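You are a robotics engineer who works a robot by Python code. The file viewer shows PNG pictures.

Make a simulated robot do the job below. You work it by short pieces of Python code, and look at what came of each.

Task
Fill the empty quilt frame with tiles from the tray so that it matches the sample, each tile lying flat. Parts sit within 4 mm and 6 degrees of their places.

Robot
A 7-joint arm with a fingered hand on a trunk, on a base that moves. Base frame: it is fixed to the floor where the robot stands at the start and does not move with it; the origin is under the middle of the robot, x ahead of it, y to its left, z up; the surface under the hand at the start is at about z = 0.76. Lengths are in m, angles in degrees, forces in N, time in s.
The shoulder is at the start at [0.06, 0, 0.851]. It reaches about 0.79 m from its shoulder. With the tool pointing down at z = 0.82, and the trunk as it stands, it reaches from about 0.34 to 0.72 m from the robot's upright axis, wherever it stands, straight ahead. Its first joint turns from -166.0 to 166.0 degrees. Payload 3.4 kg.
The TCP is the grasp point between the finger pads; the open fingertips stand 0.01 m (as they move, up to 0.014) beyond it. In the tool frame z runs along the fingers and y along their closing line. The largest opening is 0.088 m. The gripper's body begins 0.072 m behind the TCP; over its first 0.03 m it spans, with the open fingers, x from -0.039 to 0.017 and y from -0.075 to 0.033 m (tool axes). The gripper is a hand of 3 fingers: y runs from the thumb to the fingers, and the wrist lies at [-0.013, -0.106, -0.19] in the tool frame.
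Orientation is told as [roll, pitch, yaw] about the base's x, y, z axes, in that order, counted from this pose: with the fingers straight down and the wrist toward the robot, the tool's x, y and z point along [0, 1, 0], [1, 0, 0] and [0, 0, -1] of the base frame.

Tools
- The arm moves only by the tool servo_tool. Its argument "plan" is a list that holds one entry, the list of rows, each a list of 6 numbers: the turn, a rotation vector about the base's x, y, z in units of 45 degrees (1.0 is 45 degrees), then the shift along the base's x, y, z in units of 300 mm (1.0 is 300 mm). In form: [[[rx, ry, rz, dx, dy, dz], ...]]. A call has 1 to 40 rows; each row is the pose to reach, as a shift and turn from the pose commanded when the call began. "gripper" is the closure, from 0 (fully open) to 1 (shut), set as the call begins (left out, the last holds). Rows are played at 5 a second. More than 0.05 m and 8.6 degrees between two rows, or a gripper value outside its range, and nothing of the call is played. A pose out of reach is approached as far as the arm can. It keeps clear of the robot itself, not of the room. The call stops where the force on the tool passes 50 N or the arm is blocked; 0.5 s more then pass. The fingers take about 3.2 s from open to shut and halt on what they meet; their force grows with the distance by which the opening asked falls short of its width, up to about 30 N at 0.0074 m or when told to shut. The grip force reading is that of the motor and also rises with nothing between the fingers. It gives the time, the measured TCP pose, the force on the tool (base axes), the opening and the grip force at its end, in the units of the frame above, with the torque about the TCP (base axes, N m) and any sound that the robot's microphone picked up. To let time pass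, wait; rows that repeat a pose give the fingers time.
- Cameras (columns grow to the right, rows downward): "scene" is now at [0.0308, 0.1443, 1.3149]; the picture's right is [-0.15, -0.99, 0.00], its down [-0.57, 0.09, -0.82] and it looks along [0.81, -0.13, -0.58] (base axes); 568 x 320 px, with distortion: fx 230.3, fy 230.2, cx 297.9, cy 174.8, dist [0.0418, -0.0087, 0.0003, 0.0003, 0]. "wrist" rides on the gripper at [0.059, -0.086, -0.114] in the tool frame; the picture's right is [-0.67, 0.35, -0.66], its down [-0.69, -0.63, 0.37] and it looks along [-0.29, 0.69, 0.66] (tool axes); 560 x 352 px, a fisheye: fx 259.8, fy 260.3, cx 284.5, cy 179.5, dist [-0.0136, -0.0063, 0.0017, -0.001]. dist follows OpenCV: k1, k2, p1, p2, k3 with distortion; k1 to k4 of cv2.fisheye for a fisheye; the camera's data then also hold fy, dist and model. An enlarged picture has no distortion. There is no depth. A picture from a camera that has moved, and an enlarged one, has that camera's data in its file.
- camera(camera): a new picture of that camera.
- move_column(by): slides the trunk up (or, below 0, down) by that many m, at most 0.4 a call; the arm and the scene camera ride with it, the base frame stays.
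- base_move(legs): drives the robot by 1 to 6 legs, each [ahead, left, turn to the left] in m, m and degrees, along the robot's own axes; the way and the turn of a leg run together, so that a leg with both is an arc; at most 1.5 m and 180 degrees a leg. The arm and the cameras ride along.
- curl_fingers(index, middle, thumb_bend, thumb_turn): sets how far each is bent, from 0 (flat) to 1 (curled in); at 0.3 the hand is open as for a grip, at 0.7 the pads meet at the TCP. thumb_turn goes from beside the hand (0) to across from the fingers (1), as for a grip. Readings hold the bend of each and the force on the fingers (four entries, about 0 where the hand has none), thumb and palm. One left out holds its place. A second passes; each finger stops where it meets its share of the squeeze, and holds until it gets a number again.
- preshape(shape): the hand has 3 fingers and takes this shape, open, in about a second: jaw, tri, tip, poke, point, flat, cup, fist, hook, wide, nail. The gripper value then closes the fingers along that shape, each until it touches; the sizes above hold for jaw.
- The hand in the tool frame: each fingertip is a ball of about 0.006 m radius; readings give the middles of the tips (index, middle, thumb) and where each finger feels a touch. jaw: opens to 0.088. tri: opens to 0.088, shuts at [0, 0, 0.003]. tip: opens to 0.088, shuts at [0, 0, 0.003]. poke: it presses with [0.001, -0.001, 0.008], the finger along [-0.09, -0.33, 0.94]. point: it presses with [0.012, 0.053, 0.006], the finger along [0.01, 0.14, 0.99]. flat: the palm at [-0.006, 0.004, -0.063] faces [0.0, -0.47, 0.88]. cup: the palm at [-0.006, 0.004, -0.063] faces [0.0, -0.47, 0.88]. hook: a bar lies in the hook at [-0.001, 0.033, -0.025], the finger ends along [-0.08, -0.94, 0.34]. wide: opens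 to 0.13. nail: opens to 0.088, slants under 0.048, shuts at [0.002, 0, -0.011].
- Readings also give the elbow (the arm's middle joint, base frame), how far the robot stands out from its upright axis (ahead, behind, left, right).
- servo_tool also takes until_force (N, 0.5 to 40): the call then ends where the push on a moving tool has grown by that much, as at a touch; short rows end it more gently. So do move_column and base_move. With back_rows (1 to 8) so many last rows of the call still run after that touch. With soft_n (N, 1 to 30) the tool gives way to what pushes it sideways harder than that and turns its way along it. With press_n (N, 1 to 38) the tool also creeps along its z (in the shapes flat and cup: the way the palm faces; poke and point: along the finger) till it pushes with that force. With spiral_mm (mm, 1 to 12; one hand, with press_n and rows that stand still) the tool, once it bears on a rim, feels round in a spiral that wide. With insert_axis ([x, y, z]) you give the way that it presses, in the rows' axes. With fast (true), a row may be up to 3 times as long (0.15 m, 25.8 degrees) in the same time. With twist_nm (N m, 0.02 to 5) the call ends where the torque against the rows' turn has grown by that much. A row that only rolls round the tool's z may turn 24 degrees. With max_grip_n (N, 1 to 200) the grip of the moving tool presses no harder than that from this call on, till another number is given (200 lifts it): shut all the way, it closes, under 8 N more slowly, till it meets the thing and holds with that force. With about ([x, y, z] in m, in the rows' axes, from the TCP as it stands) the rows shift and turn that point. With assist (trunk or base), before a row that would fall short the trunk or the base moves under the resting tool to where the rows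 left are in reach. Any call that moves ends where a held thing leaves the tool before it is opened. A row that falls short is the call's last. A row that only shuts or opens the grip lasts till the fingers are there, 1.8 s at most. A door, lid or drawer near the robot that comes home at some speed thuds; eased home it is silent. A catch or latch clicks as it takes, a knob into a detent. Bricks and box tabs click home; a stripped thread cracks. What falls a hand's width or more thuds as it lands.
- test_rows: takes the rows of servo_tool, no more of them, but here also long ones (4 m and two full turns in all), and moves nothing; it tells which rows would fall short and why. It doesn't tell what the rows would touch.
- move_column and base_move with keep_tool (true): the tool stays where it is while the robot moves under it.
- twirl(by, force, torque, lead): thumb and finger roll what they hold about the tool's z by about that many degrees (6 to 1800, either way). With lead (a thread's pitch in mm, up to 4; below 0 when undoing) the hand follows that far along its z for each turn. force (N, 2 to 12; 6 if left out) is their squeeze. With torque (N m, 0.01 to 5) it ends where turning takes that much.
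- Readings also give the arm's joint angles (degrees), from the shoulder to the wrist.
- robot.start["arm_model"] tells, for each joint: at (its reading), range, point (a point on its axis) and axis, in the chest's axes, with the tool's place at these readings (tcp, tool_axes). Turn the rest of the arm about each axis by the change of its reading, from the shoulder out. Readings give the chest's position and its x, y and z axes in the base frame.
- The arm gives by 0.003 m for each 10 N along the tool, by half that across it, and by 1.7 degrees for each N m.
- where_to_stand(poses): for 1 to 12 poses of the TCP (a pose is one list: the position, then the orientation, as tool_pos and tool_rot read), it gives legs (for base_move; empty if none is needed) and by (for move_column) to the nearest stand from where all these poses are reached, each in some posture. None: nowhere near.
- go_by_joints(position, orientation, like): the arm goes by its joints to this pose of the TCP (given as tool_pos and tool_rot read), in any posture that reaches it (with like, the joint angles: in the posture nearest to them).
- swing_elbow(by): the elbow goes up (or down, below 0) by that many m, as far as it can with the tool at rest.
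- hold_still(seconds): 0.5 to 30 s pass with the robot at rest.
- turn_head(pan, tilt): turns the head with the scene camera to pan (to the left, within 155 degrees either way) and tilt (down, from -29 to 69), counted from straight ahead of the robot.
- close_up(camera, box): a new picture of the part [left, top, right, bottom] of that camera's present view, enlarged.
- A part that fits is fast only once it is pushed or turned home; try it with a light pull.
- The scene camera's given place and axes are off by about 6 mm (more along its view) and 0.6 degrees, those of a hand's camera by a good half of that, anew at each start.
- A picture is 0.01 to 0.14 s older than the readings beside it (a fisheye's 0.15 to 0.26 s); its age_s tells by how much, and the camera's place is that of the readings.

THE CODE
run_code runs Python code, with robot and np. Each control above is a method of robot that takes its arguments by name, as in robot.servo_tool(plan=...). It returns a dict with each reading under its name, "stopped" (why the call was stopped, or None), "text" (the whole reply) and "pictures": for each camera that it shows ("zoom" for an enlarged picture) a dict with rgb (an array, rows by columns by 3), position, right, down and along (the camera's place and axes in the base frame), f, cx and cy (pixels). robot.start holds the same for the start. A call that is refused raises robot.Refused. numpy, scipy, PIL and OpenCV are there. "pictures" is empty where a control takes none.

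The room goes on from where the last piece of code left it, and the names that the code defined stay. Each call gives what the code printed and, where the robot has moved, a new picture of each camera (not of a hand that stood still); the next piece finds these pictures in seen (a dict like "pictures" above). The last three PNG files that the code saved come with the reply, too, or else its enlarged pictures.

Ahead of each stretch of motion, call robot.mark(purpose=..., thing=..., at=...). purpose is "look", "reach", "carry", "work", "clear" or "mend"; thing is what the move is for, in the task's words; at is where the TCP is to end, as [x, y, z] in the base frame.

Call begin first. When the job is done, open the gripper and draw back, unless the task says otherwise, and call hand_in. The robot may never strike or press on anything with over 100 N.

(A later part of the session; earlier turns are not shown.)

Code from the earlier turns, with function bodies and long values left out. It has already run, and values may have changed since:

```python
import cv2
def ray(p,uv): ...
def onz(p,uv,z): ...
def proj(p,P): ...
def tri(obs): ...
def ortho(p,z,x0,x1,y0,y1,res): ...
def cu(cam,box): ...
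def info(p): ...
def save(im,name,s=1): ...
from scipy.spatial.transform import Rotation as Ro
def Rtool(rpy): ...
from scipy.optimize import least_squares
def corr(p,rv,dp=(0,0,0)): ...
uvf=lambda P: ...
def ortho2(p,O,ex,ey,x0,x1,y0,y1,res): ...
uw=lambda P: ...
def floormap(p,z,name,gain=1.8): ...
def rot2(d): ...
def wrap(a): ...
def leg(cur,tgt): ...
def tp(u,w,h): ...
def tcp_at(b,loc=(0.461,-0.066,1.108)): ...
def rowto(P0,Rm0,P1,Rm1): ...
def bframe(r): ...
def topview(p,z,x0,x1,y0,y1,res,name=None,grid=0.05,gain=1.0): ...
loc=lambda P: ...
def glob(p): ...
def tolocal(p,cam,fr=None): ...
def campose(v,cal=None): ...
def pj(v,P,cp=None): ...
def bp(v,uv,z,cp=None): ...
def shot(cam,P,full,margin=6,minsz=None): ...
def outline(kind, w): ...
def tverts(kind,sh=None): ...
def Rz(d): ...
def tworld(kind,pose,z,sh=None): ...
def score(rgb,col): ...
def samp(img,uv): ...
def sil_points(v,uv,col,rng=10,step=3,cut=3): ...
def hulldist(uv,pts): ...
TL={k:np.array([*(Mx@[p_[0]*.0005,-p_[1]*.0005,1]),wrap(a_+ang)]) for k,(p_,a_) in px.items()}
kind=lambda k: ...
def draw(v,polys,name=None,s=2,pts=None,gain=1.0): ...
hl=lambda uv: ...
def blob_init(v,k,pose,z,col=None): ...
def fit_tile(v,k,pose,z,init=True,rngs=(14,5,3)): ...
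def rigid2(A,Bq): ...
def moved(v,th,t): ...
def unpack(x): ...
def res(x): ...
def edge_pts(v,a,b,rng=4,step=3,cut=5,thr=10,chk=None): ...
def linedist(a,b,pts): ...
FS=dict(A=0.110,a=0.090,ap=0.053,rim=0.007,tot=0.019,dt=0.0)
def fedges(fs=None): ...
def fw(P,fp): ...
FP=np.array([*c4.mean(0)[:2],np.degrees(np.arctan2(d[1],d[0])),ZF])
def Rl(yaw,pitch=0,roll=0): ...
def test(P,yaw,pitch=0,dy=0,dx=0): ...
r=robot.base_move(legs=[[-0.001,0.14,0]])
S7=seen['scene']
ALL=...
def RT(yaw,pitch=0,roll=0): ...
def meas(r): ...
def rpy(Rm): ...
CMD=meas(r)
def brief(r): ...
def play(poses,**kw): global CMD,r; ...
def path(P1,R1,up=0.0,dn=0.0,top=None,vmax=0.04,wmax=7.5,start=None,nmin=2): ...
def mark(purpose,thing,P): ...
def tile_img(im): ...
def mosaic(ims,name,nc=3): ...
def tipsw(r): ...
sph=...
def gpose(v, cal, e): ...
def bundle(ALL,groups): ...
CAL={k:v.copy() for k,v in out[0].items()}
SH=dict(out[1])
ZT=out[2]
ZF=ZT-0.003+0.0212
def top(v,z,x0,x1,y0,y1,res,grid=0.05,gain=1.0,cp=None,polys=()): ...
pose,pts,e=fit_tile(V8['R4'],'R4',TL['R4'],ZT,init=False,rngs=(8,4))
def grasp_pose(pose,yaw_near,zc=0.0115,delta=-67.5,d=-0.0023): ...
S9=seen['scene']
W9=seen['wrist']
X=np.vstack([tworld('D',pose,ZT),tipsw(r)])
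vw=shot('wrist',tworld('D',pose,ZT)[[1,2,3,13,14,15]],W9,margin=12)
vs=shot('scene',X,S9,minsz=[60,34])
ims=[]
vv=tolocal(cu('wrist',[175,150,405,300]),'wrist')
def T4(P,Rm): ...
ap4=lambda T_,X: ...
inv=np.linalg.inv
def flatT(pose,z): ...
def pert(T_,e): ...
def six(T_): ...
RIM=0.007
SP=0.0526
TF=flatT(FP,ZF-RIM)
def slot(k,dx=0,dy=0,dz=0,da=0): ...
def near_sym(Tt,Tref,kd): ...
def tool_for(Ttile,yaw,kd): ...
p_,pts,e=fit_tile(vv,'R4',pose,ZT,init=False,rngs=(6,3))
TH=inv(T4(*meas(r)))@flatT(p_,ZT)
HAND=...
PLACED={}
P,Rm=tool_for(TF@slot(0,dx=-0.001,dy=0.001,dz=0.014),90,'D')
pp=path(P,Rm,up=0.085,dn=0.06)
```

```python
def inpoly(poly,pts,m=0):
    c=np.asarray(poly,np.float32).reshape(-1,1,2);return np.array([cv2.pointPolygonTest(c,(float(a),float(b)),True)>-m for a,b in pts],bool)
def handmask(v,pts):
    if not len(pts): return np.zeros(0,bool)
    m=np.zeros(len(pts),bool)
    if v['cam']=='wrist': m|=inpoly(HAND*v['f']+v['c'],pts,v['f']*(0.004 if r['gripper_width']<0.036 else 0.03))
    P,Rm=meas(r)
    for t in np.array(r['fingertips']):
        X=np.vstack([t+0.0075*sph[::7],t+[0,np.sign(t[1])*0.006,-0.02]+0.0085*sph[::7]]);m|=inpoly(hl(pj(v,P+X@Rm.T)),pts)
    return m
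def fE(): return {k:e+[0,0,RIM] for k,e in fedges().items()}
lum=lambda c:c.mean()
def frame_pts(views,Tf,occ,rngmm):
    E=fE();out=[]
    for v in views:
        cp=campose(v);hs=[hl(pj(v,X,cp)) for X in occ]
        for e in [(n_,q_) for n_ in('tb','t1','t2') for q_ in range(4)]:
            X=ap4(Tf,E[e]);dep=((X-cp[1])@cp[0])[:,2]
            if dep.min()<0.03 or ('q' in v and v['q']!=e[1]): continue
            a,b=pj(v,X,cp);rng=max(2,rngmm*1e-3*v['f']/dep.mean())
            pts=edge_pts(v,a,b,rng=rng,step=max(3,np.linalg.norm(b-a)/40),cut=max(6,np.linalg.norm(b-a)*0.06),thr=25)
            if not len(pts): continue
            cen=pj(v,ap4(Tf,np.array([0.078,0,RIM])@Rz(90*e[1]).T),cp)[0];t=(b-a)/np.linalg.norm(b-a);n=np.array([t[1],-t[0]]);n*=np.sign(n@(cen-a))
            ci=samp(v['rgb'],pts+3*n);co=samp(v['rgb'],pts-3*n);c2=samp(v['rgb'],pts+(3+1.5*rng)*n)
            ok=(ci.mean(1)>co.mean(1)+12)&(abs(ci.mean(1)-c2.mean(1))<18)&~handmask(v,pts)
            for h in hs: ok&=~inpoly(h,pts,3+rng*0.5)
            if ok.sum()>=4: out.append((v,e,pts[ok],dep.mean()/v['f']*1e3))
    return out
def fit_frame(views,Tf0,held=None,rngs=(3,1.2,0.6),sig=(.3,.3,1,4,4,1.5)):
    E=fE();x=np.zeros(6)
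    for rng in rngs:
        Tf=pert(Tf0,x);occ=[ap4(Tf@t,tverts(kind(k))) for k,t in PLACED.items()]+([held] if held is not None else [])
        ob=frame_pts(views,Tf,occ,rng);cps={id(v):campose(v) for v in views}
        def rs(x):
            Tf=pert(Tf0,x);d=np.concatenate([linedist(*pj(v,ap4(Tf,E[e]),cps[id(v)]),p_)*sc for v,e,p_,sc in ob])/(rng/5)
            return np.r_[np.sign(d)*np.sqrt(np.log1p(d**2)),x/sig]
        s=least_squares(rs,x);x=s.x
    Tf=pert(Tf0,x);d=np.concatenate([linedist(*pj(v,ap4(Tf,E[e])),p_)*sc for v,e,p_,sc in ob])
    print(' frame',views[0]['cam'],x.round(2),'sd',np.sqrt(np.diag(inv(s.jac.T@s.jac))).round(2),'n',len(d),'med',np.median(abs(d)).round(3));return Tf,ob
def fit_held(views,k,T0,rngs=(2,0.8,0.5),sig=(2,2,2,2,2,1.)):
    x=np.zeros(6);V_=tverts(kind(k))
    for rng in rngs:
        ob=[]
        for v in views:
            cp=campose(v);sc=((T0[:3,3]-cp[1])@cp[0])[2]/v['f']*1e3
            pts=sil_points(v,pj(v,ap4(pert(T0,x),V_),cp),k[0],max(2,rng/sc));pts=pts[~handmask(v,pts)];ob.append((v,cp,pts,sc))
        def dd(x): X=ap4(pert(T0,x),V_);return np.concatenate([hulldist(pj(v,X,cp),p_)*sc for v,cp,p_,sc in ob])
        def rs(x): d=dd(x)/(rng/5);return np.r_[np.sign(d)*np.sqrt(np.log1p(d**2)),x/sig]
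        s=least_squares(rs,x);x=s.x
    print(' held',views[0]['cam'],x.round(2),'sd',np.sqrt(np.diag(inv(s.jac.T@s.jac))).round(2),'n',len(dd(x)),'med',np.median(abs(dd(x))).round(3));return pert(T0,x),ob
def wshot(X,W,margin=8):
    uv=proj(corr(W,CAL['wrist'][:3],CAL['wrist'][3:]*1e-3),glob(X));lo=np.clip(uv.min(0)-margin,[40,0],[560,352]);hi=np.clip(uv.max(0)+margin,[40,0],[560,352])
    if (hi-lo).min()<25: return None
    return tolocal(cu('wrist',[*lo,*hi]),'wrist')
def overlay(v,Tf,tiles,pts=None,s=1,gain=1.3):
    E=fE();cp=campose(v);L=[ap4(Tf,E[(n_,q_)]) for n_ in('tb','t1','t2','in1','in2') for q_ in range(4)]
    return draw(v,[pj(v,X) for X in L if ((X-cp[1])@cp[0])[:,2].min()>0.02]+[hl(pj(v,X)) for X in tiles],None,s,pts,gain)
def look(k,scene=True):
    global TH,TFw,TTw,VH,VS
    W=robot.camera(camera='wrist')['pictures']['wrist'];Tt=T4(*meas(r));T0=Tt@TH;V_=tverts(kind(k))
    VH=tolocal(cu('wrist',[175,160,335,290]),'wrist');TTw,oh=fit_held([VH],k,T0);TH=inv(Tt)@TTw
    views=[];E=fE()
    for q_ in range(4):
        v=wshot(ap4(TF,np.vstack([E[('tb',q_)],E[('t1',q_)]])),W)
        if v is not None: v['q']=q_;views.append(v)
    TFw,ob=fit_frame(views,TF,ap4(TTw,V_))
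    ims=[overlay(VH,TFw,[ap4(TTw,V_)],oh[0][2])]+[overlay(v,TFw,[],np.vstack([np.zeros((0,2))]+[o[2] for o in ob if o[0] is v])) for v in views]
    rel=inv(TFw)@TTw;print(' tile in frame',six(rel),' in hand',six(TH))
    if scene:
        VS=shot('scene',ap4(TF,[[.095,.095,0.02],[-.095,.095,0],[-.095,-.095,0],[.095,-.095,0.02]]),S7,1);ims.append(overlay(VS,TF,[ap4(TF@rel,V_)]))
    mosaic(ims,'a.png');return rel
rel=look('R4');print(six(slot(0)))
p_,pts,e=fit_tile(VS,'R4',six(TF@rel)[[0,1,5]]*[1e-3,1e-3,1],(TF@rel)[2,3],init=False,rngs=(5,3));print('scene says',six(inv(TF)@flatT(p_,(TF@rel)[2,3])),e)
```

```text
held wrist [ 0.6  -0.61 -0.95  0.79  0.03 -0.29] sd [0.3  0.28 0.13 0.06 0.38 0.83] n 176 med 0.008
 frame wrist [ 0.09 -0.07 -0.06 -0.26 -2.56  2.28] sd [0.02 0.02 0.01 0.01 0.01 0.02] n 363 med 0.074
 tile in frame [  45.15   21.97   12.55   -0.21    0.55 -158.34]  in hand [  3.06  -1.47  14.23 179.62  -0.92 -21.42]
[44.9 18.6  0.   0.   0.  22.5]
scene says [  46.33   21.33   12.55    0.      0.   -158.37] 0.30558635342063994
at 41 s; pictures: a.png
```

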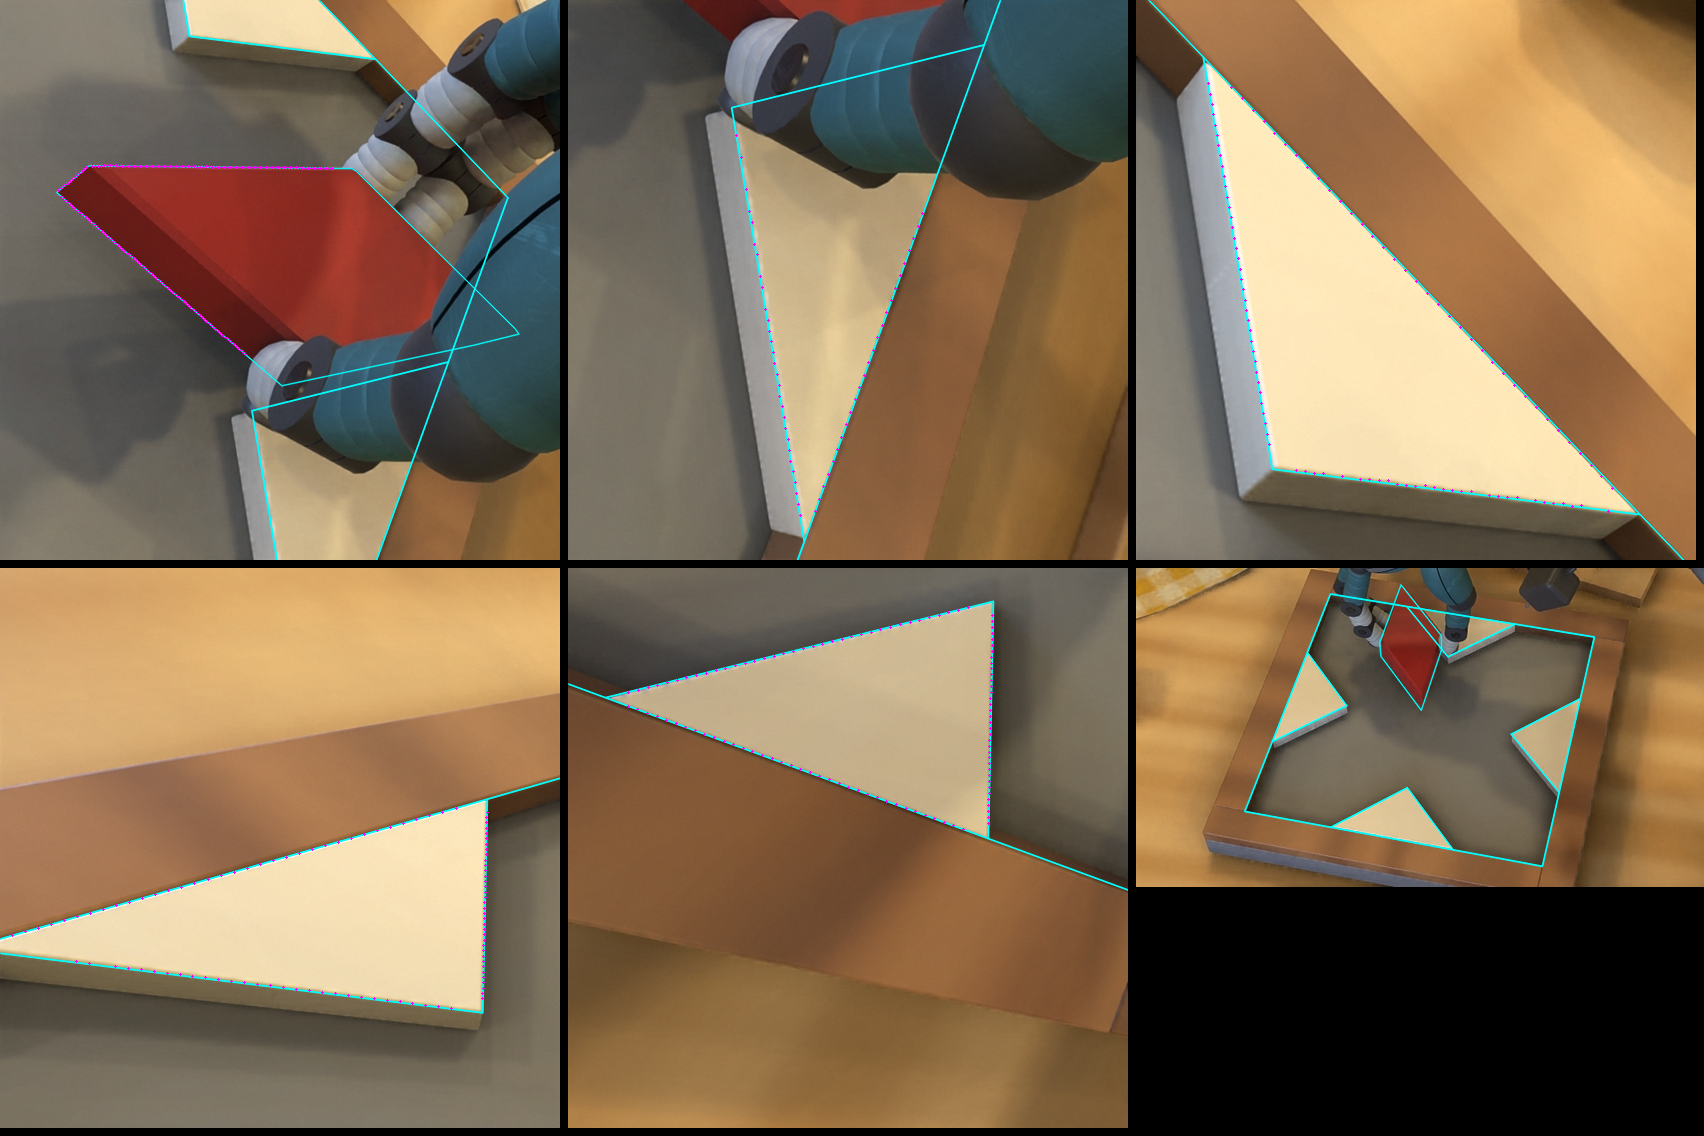

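```python
THUMB=(np.array([(600,525),(680,405),(780,340),(940,295),(3000,130),(3000,2500),(1120,800),(1020,620),(790,790),(650,835),(480,820),(322,725),(345,635),(420,612),(470,625),(565,600)])/2-vv['c'])/vv['f']
def heldmask(v,pts):
    if not len(pts): return np.zeros(0,bool)
    if v['cam']=='scene': return handmask(v,pts)
    return inpoly(THUMB*v['f']+v['c'],pts,v['f']*0.006)
def fit_held(views,k,T0,rngs=(2,0.8,0.5),sig=(2,2,2,2,2,1.5)):
    x=np.zeros(6);V_=tverts(kind(k))
    for rng in rngs:
        ob=[]
        for v in views:
            cp=campose(v);sc=((T0[:3,3]-cp[1])@cp[0])[2]/v['f']*1e3
            pts=sil_points(v,pj(v,ap4(pert(T0,x),V_),cp),k[0],max(2.5,rng/sc),step=3 if v['cam']=='wrist' else 1.5);pts=pts[~heldmask(v,pts)];ob.append((v,cp,pts,sc))
        def dd(x): X=ap4(pert(T0,x),V_);return [hulldist(pj(v,X,cp),p_)*sc for v,cp,p_,sc in ob]
        def rs(x): d=np.concatenate(dd(x))/(rng/4);return np.r_[np.sign(d)*np.sqrt(np.log1p(d**2)),x/sig]
        s=least_squares(rs,x);x=s.x
    print(' held',x.round(2),'sd',np.sqrt(np.diag(inv(s.jac.T@s.jac))).round(2),[(len(d),float(np.median(abs(d)).round(3))) for d in dd(x) if len(d)]);return pert(T0,x),ob
def movedT(v,T_): v=dict(v);v['C']=T_[:3,:3]@v['C'];v['p']=ap4(T_,v['p'])[0];return v
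def look(k,scene=True):
    global TH,TFw,TTw,VH,VS,FOB,TFs
    W=robot.camera(camera='wrist')['pictures']['wrist'];Tt=T4(*meas(r));T0=Tt@TH;V_=tverts(kind(k))
    VH=tolocal(cu('wrist',[175,160,335,290]),'wrist');TTw,oh=fit_held([VH],k,T0)
    views=[];E=fE()
    for q_ in range(4):
        v=wshot(ap4(TF,np.vstack([E[('tb',q_)],E[('t1',q_)]])),W)
        if v is not None: v['q']=q_;views.append(v)
    TFw,ob=fit_frame(views,TF,ap4(TTw,V_));FOB=ob;ims=[]
    print(' wrist only',six(inv(TFw)@TTw))
    if scene:
        VS=shot('scene',ap4(TF,[[.095,.095,0.02],[-.095,.095,0],[-.095,-.095,0],[.095,-.095,0.02]]),S7,1)
        try: TFs,_=fit_frame([VS],TF,ap4(TF@inv(TFw)@TTw,V_),rngs=(1.5,1),sig=(.01,.01,.1,.5,.5,.01))
        except ValueError: TFs=TF
        v2=movedT(VS,TFw@inv(TFs));TTw,oh=fit_held([VH,v2],k,TTw,rngs=(1.5,0.6))
        ims.append(overlay(v2,TFw,[ap4(TTw,V_)],oh[1][2]))
    TH=inv(Tt)@TTw
    ims+=[overlay(VH,TFw,[ap4(TTw,V_)],oh[0][2])]+[overlay(v,TFw,[],np.vstack([np.zeros((0,2))]+[o[2] for o in ob if o[0] is v])) for v in views]
    rel=inv(TFw)@TTw;print(' tile in frame',six(rel),' in hand',six(TH))
    mosaic(ims,'a.png');return rel
rel=look('R4')
def rs2(x):
    fs=dict(FS);fs['ap']+=x[6]*1e-3;E={k:e+[0,0,RIM] for k,e in fedges(fs).items()};Tf=pert(TFw,x[:6])
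    return np.concatenate([linedist(*pj(v,ap4(Tf,E[e])),p_)*sc for v,e,p_,sc in FOB])
s=least_squares(rs2,np.zeros(7),loss='cauchy',f_scale=0.1);print(s.x,np.median(abs(s.fun)))
E=fE();print({e:round(float(np.median(linedist(*pj(v,ap4(TFw,E[e])),p_)*sc)),2) for v,e,p_,sc in FOB})
```

```text
held [ 0.17 -0.19 -0.1   0.03 -0.22  0.49] sd [0.2  0.23 0.1  0.07 0.1  0.13] [(221, 0.009)]
 frame wrist [ 0.1  -0.07 -0.06 -0.26 -2.57  2.28] sd [0.02 0.02 0.01 0.01 0.01 0.02] n 360 med 0.073
 wrist only [  45.18   21.76   13.04   -0.29    0.8  -158.44]
 frame scene [-0.    0.01 -0.01  0.14 -0.06 -0.  ] sd [0.01 0.01 0.02 0.02 0.02 0.01] n 256 med 0.077
 held [-0.86  0.22  0.03 -0.05 -0.7   0.93] sd [0.19 0.13 0.04 0.05 0.03 0.04] [(220, 0.059), (135, 0.078)]
 tile in frame [  45.13   21.06   13.98    0.42    0.28 -158.4 ]  in hand [   3.08   -2.39   12.81 -179.76   -0.65  -21.35]
[-0.0936  0.0463 -0.0137  0.0399  0.0373 -0.0438  0.1555] 0.021723277277201858
{('tb', 0): 0.03, ('t1', 0): -0.12, ('tb', 1): 0.13, ('t1', 1): -0.12, ('t2', 1): -0.09, ('tb', 2): 0.03, ('t1', 2): -0.02, ('t2', 2): -0.13, ('tb', 3): 0.03, ('t1', 3): -0.09, ('t2', 3): -0.07}
at 41 s; pictures: a.png
```

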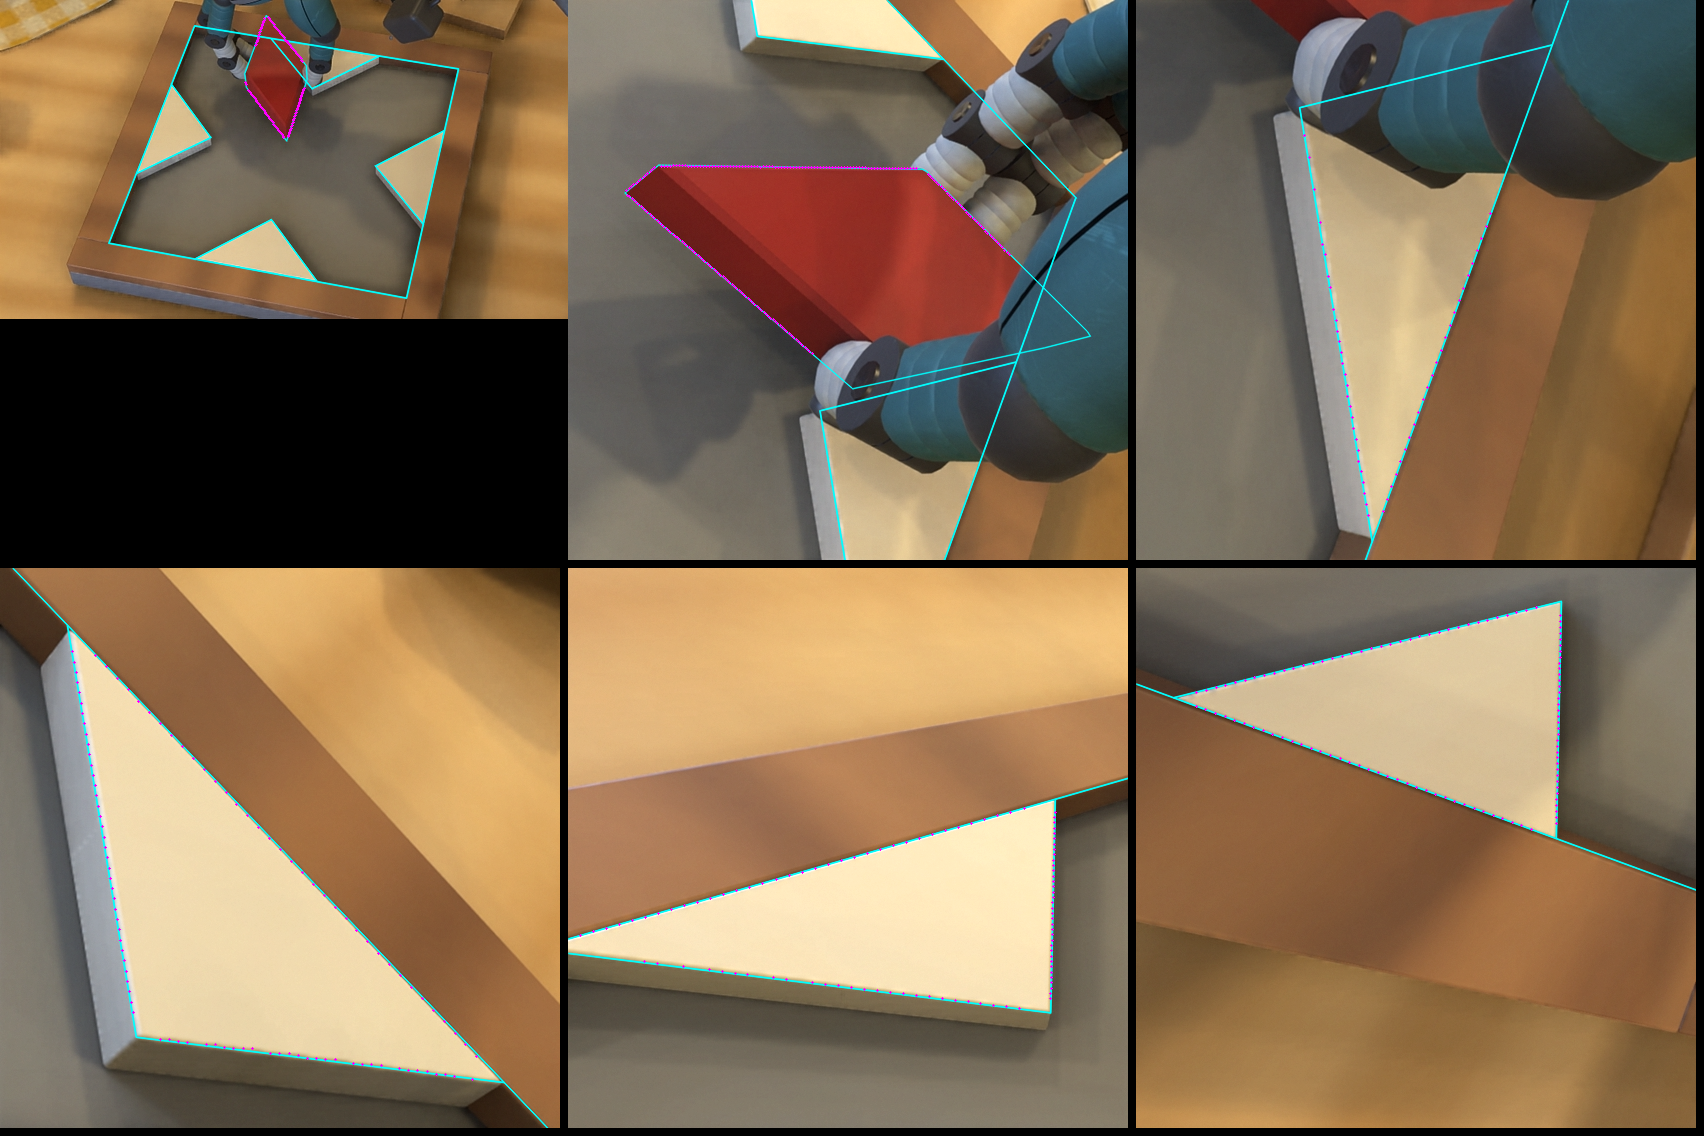

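```python
FS['ap']+=0.00015
SH0=dict(SH)
for k in SH: SH[k]*=0.9925
def cmd_for(Trel,kd,keep=1.0):
    Tt=near_sym(TFw@Trel,TTw,kd)@inv(TH);Pm,Rm=meas(r)
    return Tt[:3,3]+keep*(CMD[0]-Pm),Tt[:3,:3]
tg=[cmd_for(t,'D',0.5) for t in (slot(0,-0.0007,0.0007,0.009),slot(0,-0.0007,0.0007,0.004),slot(0,0,0,0.0003))]
print([(p[0]*1e3).round(1) for p in tg])
play(tg,until_force=4)
rel=look('R4')
```

```text
[array([517. , 339.8, 799.7]), array([517. , 339.9, 794.7]), array([517.7, 339.2, 791. ])]
t 41.9 stop None P [518.3 339.9 792.2] rpy [ 0.8 -0.1 91.3] err [0.6 0.8 1.2] [ 0.18 -0.01  0.1 ] F [-0.4 -0.3 -0.2] w 0.0302 gf 8.5 [4.8, 3.5, 0.0, 0.1, 8.3, 0.0] 
  tips [[0.0047, 0.02, 0.0027], [-0.0094, 0.0202, 0.0031], [0.0, -0.0244, 0.0034]] q [-24.1, 55.9, 3.6, 59.4, 38.5, 55.2, -85.4] trunk [-0.439, 0.151] {'touch': [[0.0055, 0.0164, 0.0025], [-0.0088, 0.0163, 0.0029], [0.0009, -0.0199, 0.0024]], "joints allow a turn about the tool's z of": [140.0, -20.0]}
 held [ 0.9  -0.13  0.06 -0.47 -1.35  0.13] sd [0.2  0.23 0.1  0.07 0.1  0.13] [(220, 0.01)]
 frame wrist [ 0.08  0.05  0.01  0.45 -2.58  1.74] sd [0.01 0.02 0.01 0.01 0.01 0.01] n 358 med 0.019
 wrist only [  44.21   18.12    1.67   -0.83    0.43 -157.42]
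 frame scene [-0.01  0.01 -0.01  0.17 -0.06 -0.  ] sd [0.01 0.01 0.02 0.02 0.02 0.01] n 256 med 0.058
 held [ 0.1  -0.63 -0.01  0.18  0.65 -0.84] sd [0.19 0.14 0.04 0.05 0.03 0.04] [(220, 0.056), (136, 0.135)]
 tile in frame [  44.39   18.76    0.83   -0.68    1.05 -157.42]  in hand [  3.38  -3.08  13.53 179.62  -1.74 -21.41]
at 42 s; pictures: scene, wrist, a.png
```

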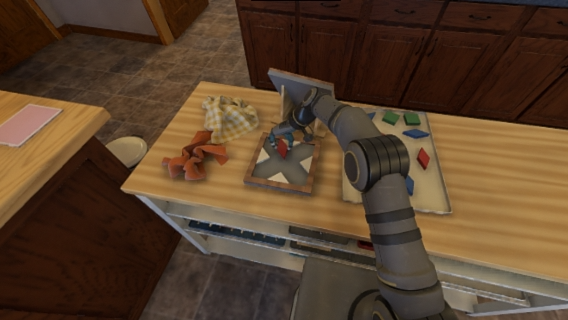

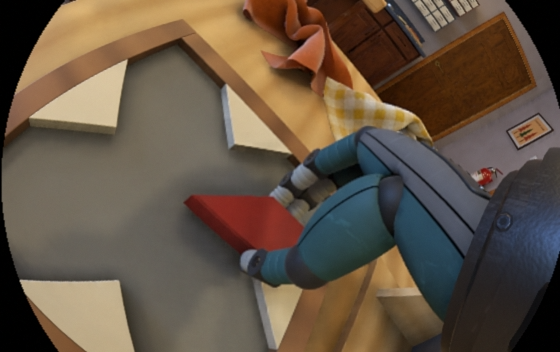

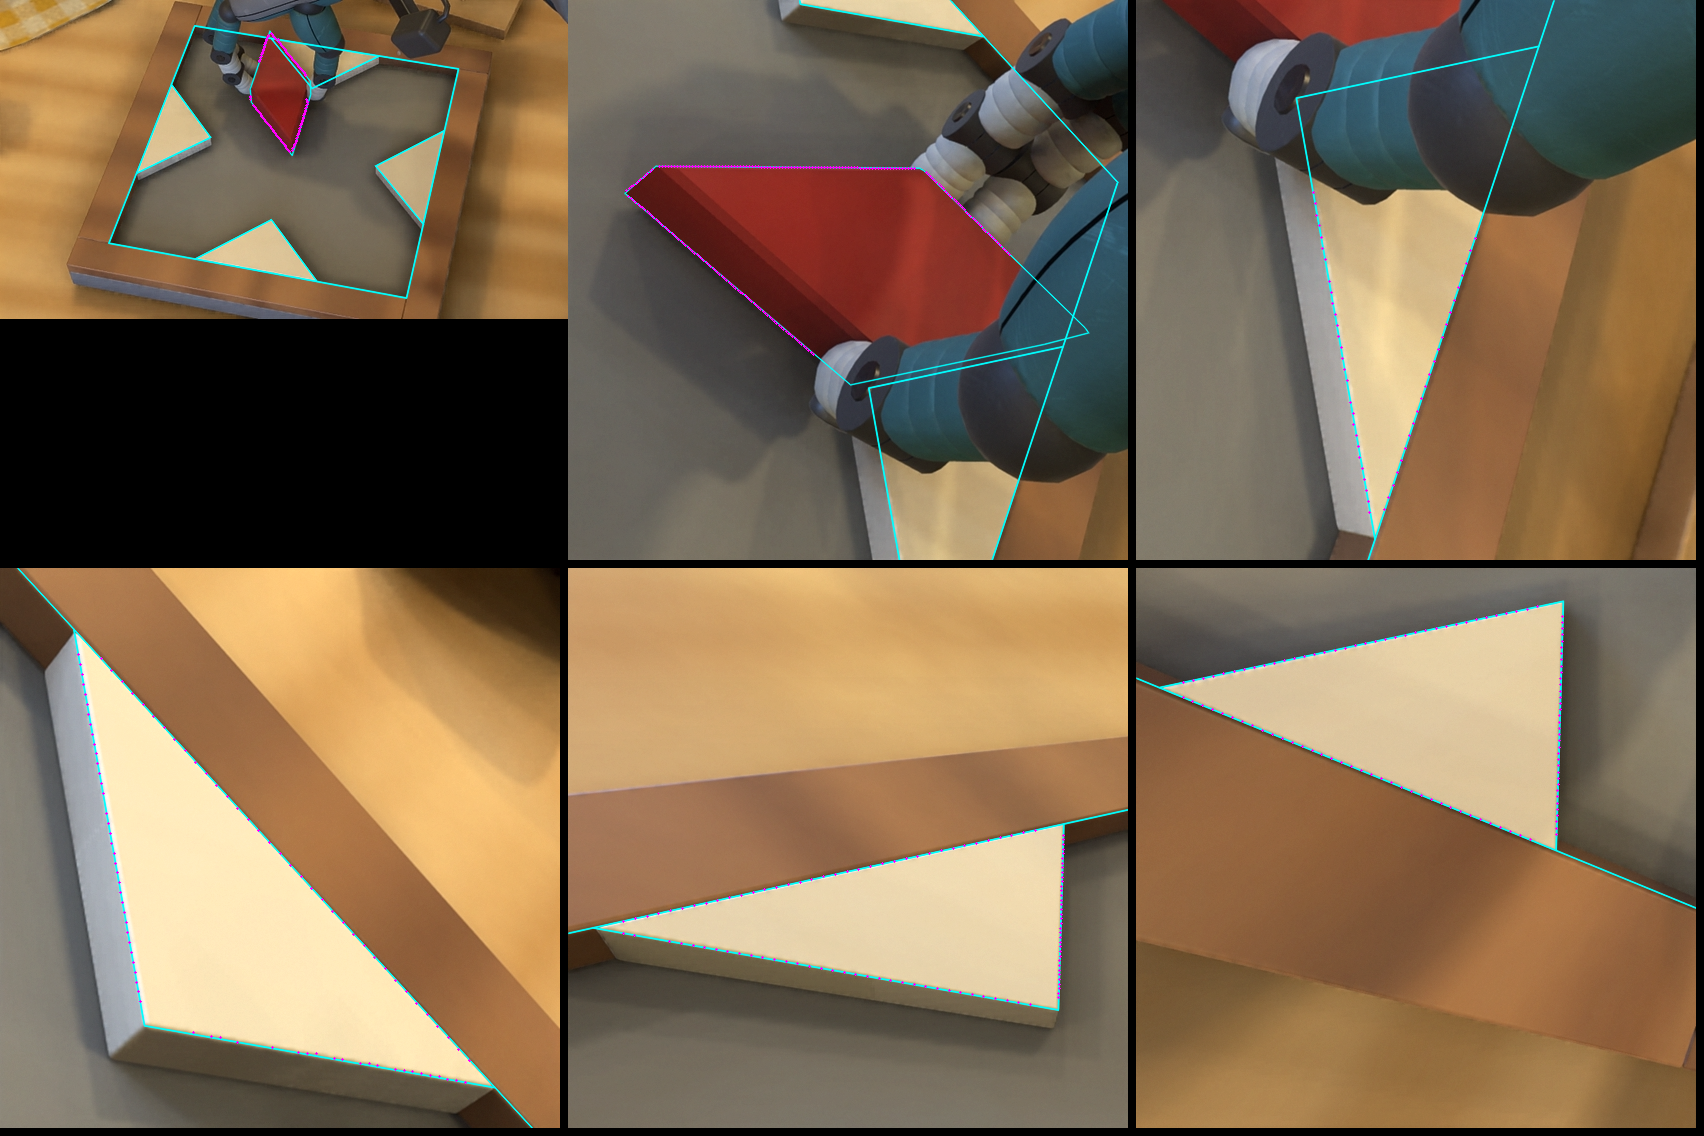

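```python
SH=dict(SH0)
for k in SH: SH[k]*=0.999
TFa=TFw.copy()
def release(thing,g=0.46):
    mark("clear",thing,CMD[0]+[0,0,0.02]);play([CMD],gripper=g)
release("red diamond tile");PLACED['R4']=slot(0);SLOT={'R4':0}
P,Rm=grasp_pose(TL['B3'],82,d=-0.0028)
mark("reach","blue diamond tile",P)
pp=path(P,Rm,up=0.07,dn=0.08);print(len(pp),[(p[0]*1e3).round().tolist() for p in pp])
play(pp)
def precheck(k):
    global TH,VP
    VP=tolocal(cu('wrist',[165,145,345,305]),'wrist');p_=TL[k]
    for rng in (25,10,4):
        pts=sil_points(VP,pj(VP,tworld(kind(k),p_,ZT)),k[0],rng);pts=pts[~heldmask(VP,pts)]
        s=least_squares(lambda x:np.r_[hulldist(pj(VP,tworld(kind(k),x[:3]*[1e-3,1e-3,1],ZT+x[3]*1e-3)),pts),x[3]/2],np.r_[p_*[1e3,1e3,1],0],loss='cauchy',f_scale=rng/5);x4=s.x
        p_=least_squares(lambda x:hulldist(pj(VP,tworld(kind(k),x*[1e-3,1e-3,1],ZT)),pts),p_*[1e3,1e3,1],loss='cauchy',f_scale=rng/5).x*[1e-3,1e-3,1]
    T_=flatT(x4[:3]*[1e-3,1e-3,1],ZT+x4[3]*1e-3);TH=inv(T4(*meas(r)))@T_
    print(' seen',(x4-np.r_[TL[k]*[1e3,1e3,1],0]).round(2),'med',np.median(abs(s.fun)).round(2),len(pts),'in hand',six(TH))
    draw(VP,[hl(pj(VP,ap4(T_,tverts(kind(k)))))],'b.png',1,pts,1.4)
precheck('B3')
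def survey(name='c.png'):
    global VS
    VS=shot('scene',ap4(TF,[[.095,.095,0.02],[-.095,.095,0],[-.095,-.095,0],[.095,-.095,0.02]]),S7,1)
    L=[ap4(TF@slot(SLOT[k]),tverts(kind(k))[12:]) for k in PLACED]
    a_=draw(VS,[],None,2,gain=1.4);b_=draw(VS,[pj(VS,X) for X in L],None,2,gain=1.4);save(np.vstack([a_,b_]),name)
survey();p_,pts,e=fit_tile(VS,'R4',six(TF@slot(0))[[0,1,5]]*[1e-3,1e-3,1],TF[2,3],init=False,rngs=(5,3));print('scene says',six(inv(TFs)@flatT(p_,TF[2,3])),e)
```

```text
t 43.1 stop None P [518.3 339.8 791.8] rpy [ 0.8 -0.1 91.3] err [0.6 0.6 0.8] [ 0.18 -0.01  0.1 ] F [ 0.6 -0.  -0.2] w 0.0462 gf 0.0 [0.1, 0.0, 0.0, 0.0, 0.1, 0.0] 
  tips [[0.0049, 0.0287, 0.0032], [-0.0093, 0.0287, 0.0031], [-0.0002, -0.0309, 0.0023]] q [-24.1, 55.9, 3.6, 59.4, 38.5, 55.2, -85.4] trunk [-0.439, 0.151] {'mean force': [0.06, -0.26, 0.02], "joints allow a turn about the tool's z of": [140.0, -20.0]}
15 [[518.0, 338.0, 803.0], [516.0, 323.0, 822.0], [512.0, 288.0, 834.0], [508.0, 251.0, 841.0], [504.0, 214.0, 844.0], [500.0, 176.0, 846.0], [497.0, 139.0, 846.0], [493.0, 101.0, 846.0], [489.0, 64.0, 844.0], [485.0, 27.0, 840.0], [481.0, -10.0, 835.0], [477.0, -46.0, 825.0], [474.0, -74.0, 809.0], [473.0, -83.0, 790.0], [473.0, -83.0, 779.0]]
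t 47.0 stop None P [474.2 -83.8 779.1] rpy [ 0.  -0.1 82.6] err [ 1.1 -0.8 -0.4] [ 0.   -0.1   0.18] F [-0.6  0.5 -0.2] w 0.046 gf 0.1 [0.0, 0.0, 0.1, 0.0, 0.1, 0.1] 
  tips [[0.0049, 0.0287, 0.0032], [-0.0103, 0.0298, 0.0027], [-0.0002, -0.0309, 0.0023]] q [18.9, 40.9, -7.8, 88.9, 43.0, 70.6, -130.4] trunk [-0.439, 0.151] {"joints allow a turn about the tool's z of": [360.0, -110.0]}
 seen [ 0.14 -0.04 -0.06  0.7 ] med 0.04 185 in hand [   3.89    0.1    13.44 -179.91    0.04  -22.26]
scene says [44.28 18.86  0.01  0.   -0.01 22.99] 0.29026342289311
at 47 s; pictures: scene, wrist, b.png, c.png
```

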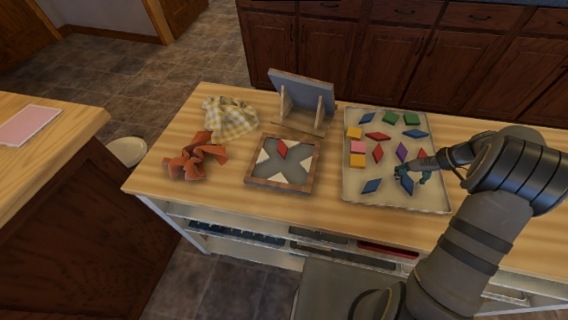

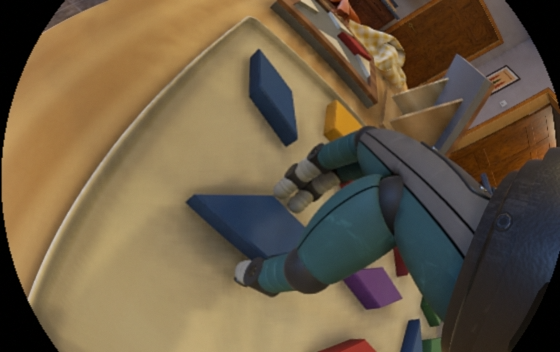

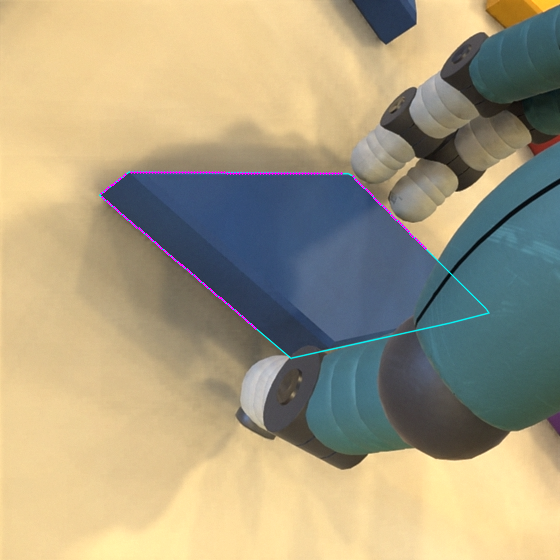

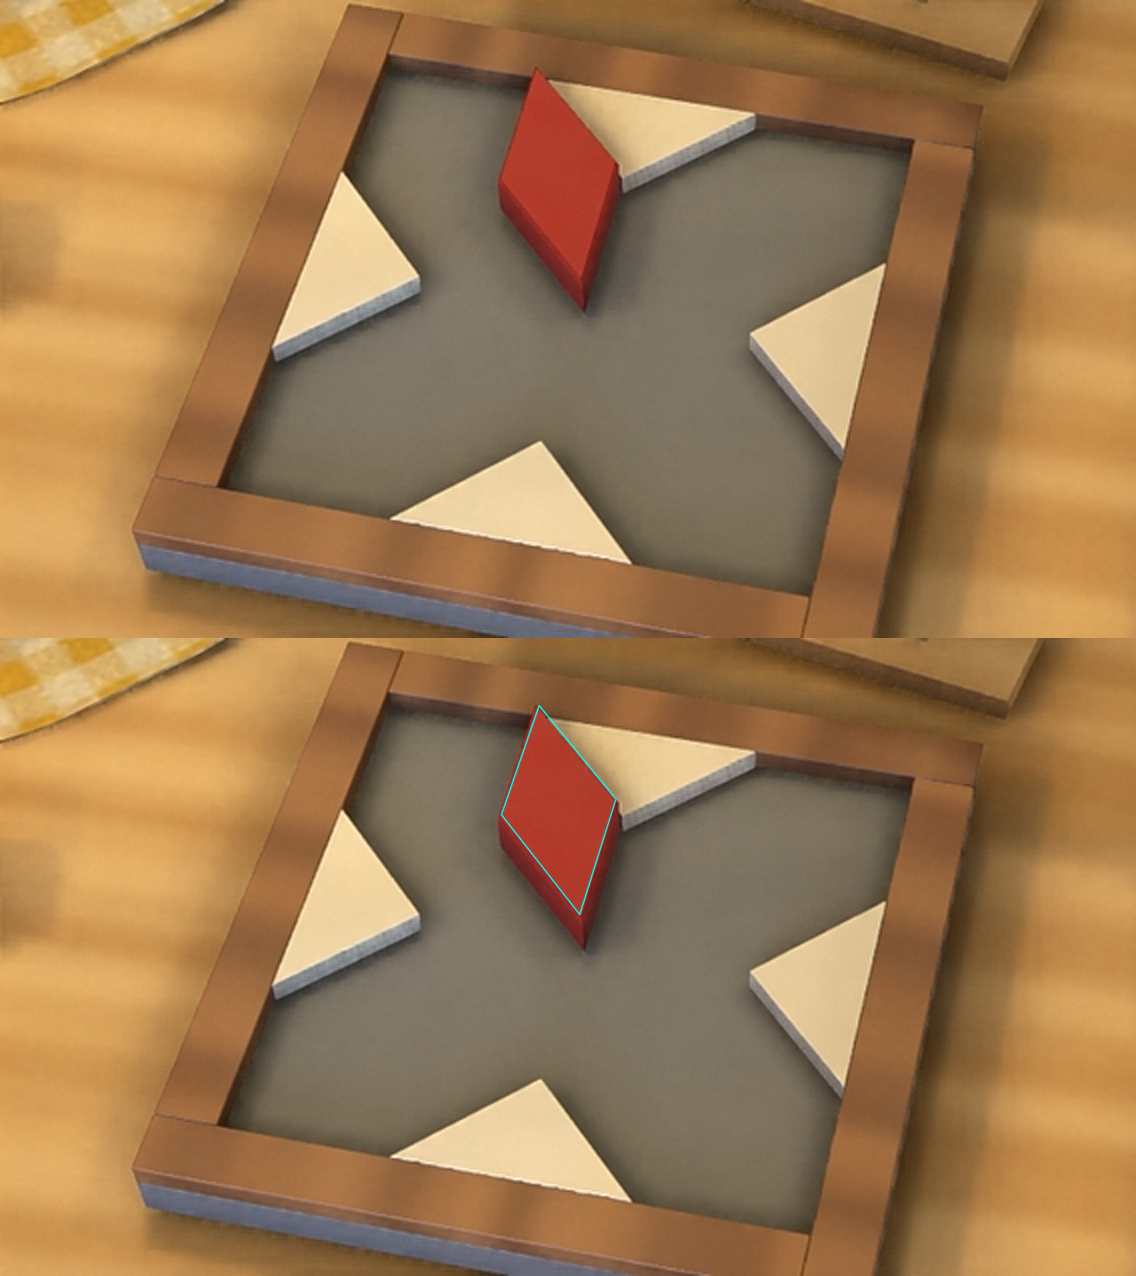

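```python
def grip(want,n=8):
    global TH
    d=TH[:3,3]-np.array(want)*1e-3;P=CMD[0]+CMD[1]@d
    play([(P,CMD[1])],gripper=1.0,max_grip_n=n);TH[:3,3]=np.array(want)*1e-3
def inhand(k):
    global TH,VH
    VH=tolocal(cu('wrist',[165,145,345,305]),'wrist');Tt=T4(*meas(r));T_,o=fit_held([VH],k,Tt@TH,rngs=(4,1.5,0.5));TH=inv(Tt)@T_;print(' in hand',six(TH))
    draw(VH,[hl(pj(VH,ap4(T_,tverts(kind(k)))))],'b.png',1,o[0][2],1.4)
def held_ok(): f=r['finger forces'];return f[4]>5 and min(f[0],f[1])>1 and r['gripper_width']>0.026
grip([5.4,-1,15.2]);inhand('B3')
if held_ok():
    P,Rm=tool_for(TFa@slot(7,dx=-0.001,dy=-0.003,dz=0.019),45,'D')
    mark("carry","blue diamond tile",tool_for(TFa@slot(7),45,'D')[0])
    play(path(P,Rm,up=0.075,dn=0.045))
    TFsc=TF.copy()
    rel=look('B3');print(six(slot(7)))
```

```text
t 47.9 stop None P [476.2 -84.3 781.2] rpy [ 0.  -0.1 82.6] err [ 1.5 -2.2 -0. ] [ 0.   -0.1   0.18] F [-0.4  0.1  0.5] w 0.0314 gf 6.9 [1.1, 1.1, 0.0, 0.0, 2.2, 0.0] 
  tips [[0.0049, 0.0221, 0.003], [-0.0099, 0.0214, 0.0046], [0.0004, -0.024, 0.0037]] q [18.7, 41.0, -7.7, 88.5, 43.0, 70.7, -130.0] trunk [-0.439, 0.151] {'touch': [[0.0053, 0.0168, 0.0031], [-0.008, 0.0166, 0.0039], [0.0004, -0.0195, 0.0031]], "joints allow a turn about the tool's z of": [360.0, -110.0]}
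 held [ 0.07 -0.29 -0.08 -0.27  1.   -0.31] sd [0.21 0.23 0.1  0.08 0.1  0.14] [(194, 0.011)]
 in hand [   5.79   -0.04   15.51 -179.9    -0.26  -22.18]
at 48 s; pictures: scene, wrist, b.png
```

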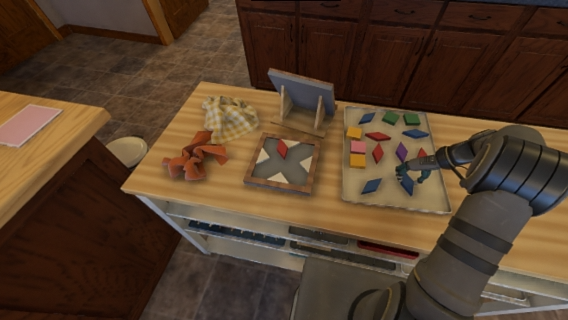

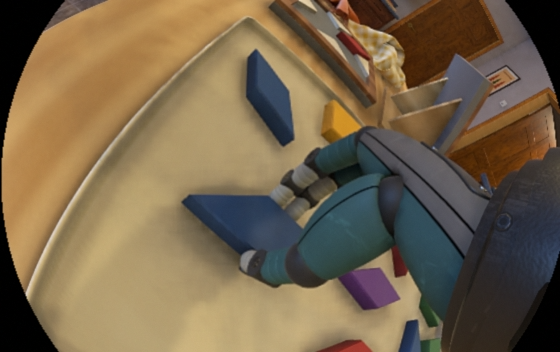

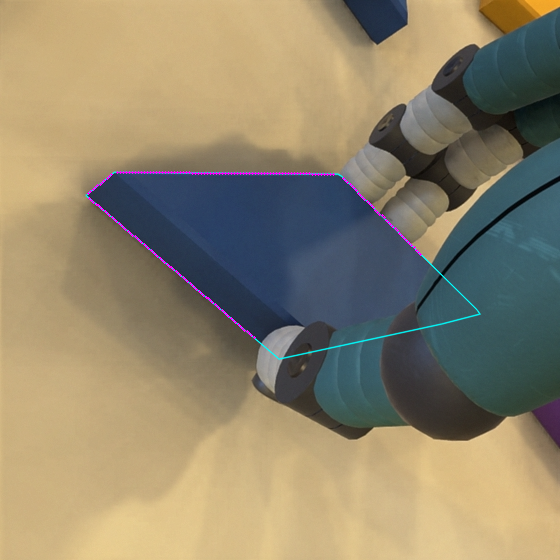

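```python
c=robot.camera(camera='wrist');print(c['text']);inhand('B3')
```

```text
taken
 held [ 0.01 -0.01 -0.01  0.01  0.01 -0.02] sd [0.21 0.23 0.1  0.08 0.1  0.14] [(194, 0.012)]
 in hand [   5.79   -0.03   15.52 -179.91   -0.27  -22.18]
at 48 s; pictures: b.png
```

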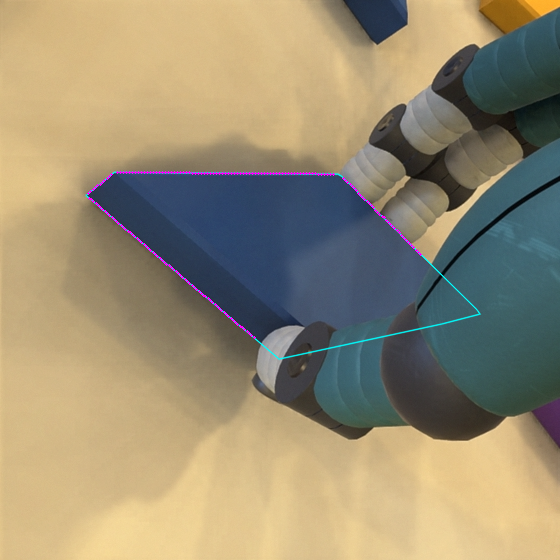

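```python
def look(k,scene=True):
    global TH,TFw,TTw,VH,VS,FOB,TFs,FV
    W=robot.camera(camera='wrist')['pictures']['wrist'];Tt=T4(*meas(r));T0=Tt@TH;V_=tverts(kind(k))
    VH=tolocal(cu('wrist',[170,150,340,300]),'wrist');TTw,oh=fit_held([VH],k,T0,rngs=(3,1.2,0.5))
    views=[];E=fE()
    for q_ in range(4):
        v=wshot(ap4(TFa,np.vstack([E[('tb',q_)],E[('t1',q_)]])),W)
        if v is not None: v['q']=q_;views.append(v)
    FV=views;TFw,ob=fit_frame(views,TFa,ap4(TTw,V_));FOB=ob;ims=[]
    if scene:
        VS=shot('scene',ap4(TF,[[.095,.095,0.02],[-.095,.095,0],[-.095,-.095,0],[.095,-.095,0.02]]),S7,1)
        v2=movedT(VS,TFw@inv(TFs));T2,o2=fit_held([VH,v2],k,TTw,rngs=(1.5,0.6));print(' with scene',six(inv(TFw)@T2))
        ims.append(overlay(v2,TFw,[ap4(TTw,V_)],o2[1][2]))
    TH=inv(Tt)@TTw
    ims+=[overlay(VH,TFw,[ap4(TTw,V_)],oh[0][2])]+[overlay(v,TFw,[],np.vstack([np.zeros((0,2))]+[o[2] for o in ob if o[0] is v])) for v in views]
    rel=inv(TFw)@TTw;print(' tile in frame',six(rel),' in hand',six(TH))
    mosaic(ims,'a.png');return rel
def carry(k,thing,sl,hover,yaw,up=0.075,dn=0.045):
    P,Rm=tool_for(TFa@hover,yaw,kind(k))
    mark("carry",thing,tool_for(TFa@slot(sl),yaw,kind(k))[0])
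    st=(CMD[0]+[0,0,0.003],CMD[1])
    play([st]+path(P,Rm,up=up,dn=dn,start=st))
    rel=look(k);print(' goal',six(slot(sl)));return rel
rel=carry('B3',"blue diamond tile",7,slot(7,dx=-0.001,dy=-0.003,dz=0.019),45)
```

```text
t 52.0 stop None P [519.8 291.  812.9] rpy [ 0.8 -0.1 45.5] err [ 1.2 -1.3  0.6] [ 0.42 -0.09  0.05] F [1.  0.5 0.2] w 0.0314 gf 7.9 [4.2, 3.3, 0.0, 0.0, 7.5, 0.0] 
  tips [[0.0055, 0.0207, 0.0029], [-0.0091, 0.0221, 0.0031], [0.0, -0.0233, 0.0015]] q [-31.6, 35.2, -5.7, 91.4, 40.2, 22.6, -50.6] trunk [-0.439, 0.151] {'touch': [[0.0047, 0.0182, 0.0032], [-0.0094, 0.0182, 0.0028], [0.0, -0.0188, 0.0024]], "joints allow a turn about the tool's z of": [110.0, -70.0]}
 held [-1.15  0.29  1.14  1.51 -0.96  0.62] sd [0.19 0.24 0.1  0.11 0.07 0.16] [(202, 0.014)]
 frame wrist [ 0.06 -0.06  0.06  0.29  0.3   0.64] sd [0.02 0.03 0.01 0.01 0.01 0.02] n 292 med 0.03
 held [ 0.04 -1.92 -0.65  0.74  0.34 -1.03] sd [0.23 0.24 0.11 0.08 0.07 0.12] [(203, 0.026), (85, 0.151)]
 with scene [ 46.95 -23.74  18.55   0.26   1.54 157.96]
 tile in frame [ 46.21 -24.08  19.59   1.    -0.23 158.62]  in hand [   4.05    0.34   14.88 -178.72   -0.42  -23.31]
 goal [ 44.9 -18.6   0.    0.    0.  -22.5]
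at 52 s; pictures: scene, wrist, a.png
```

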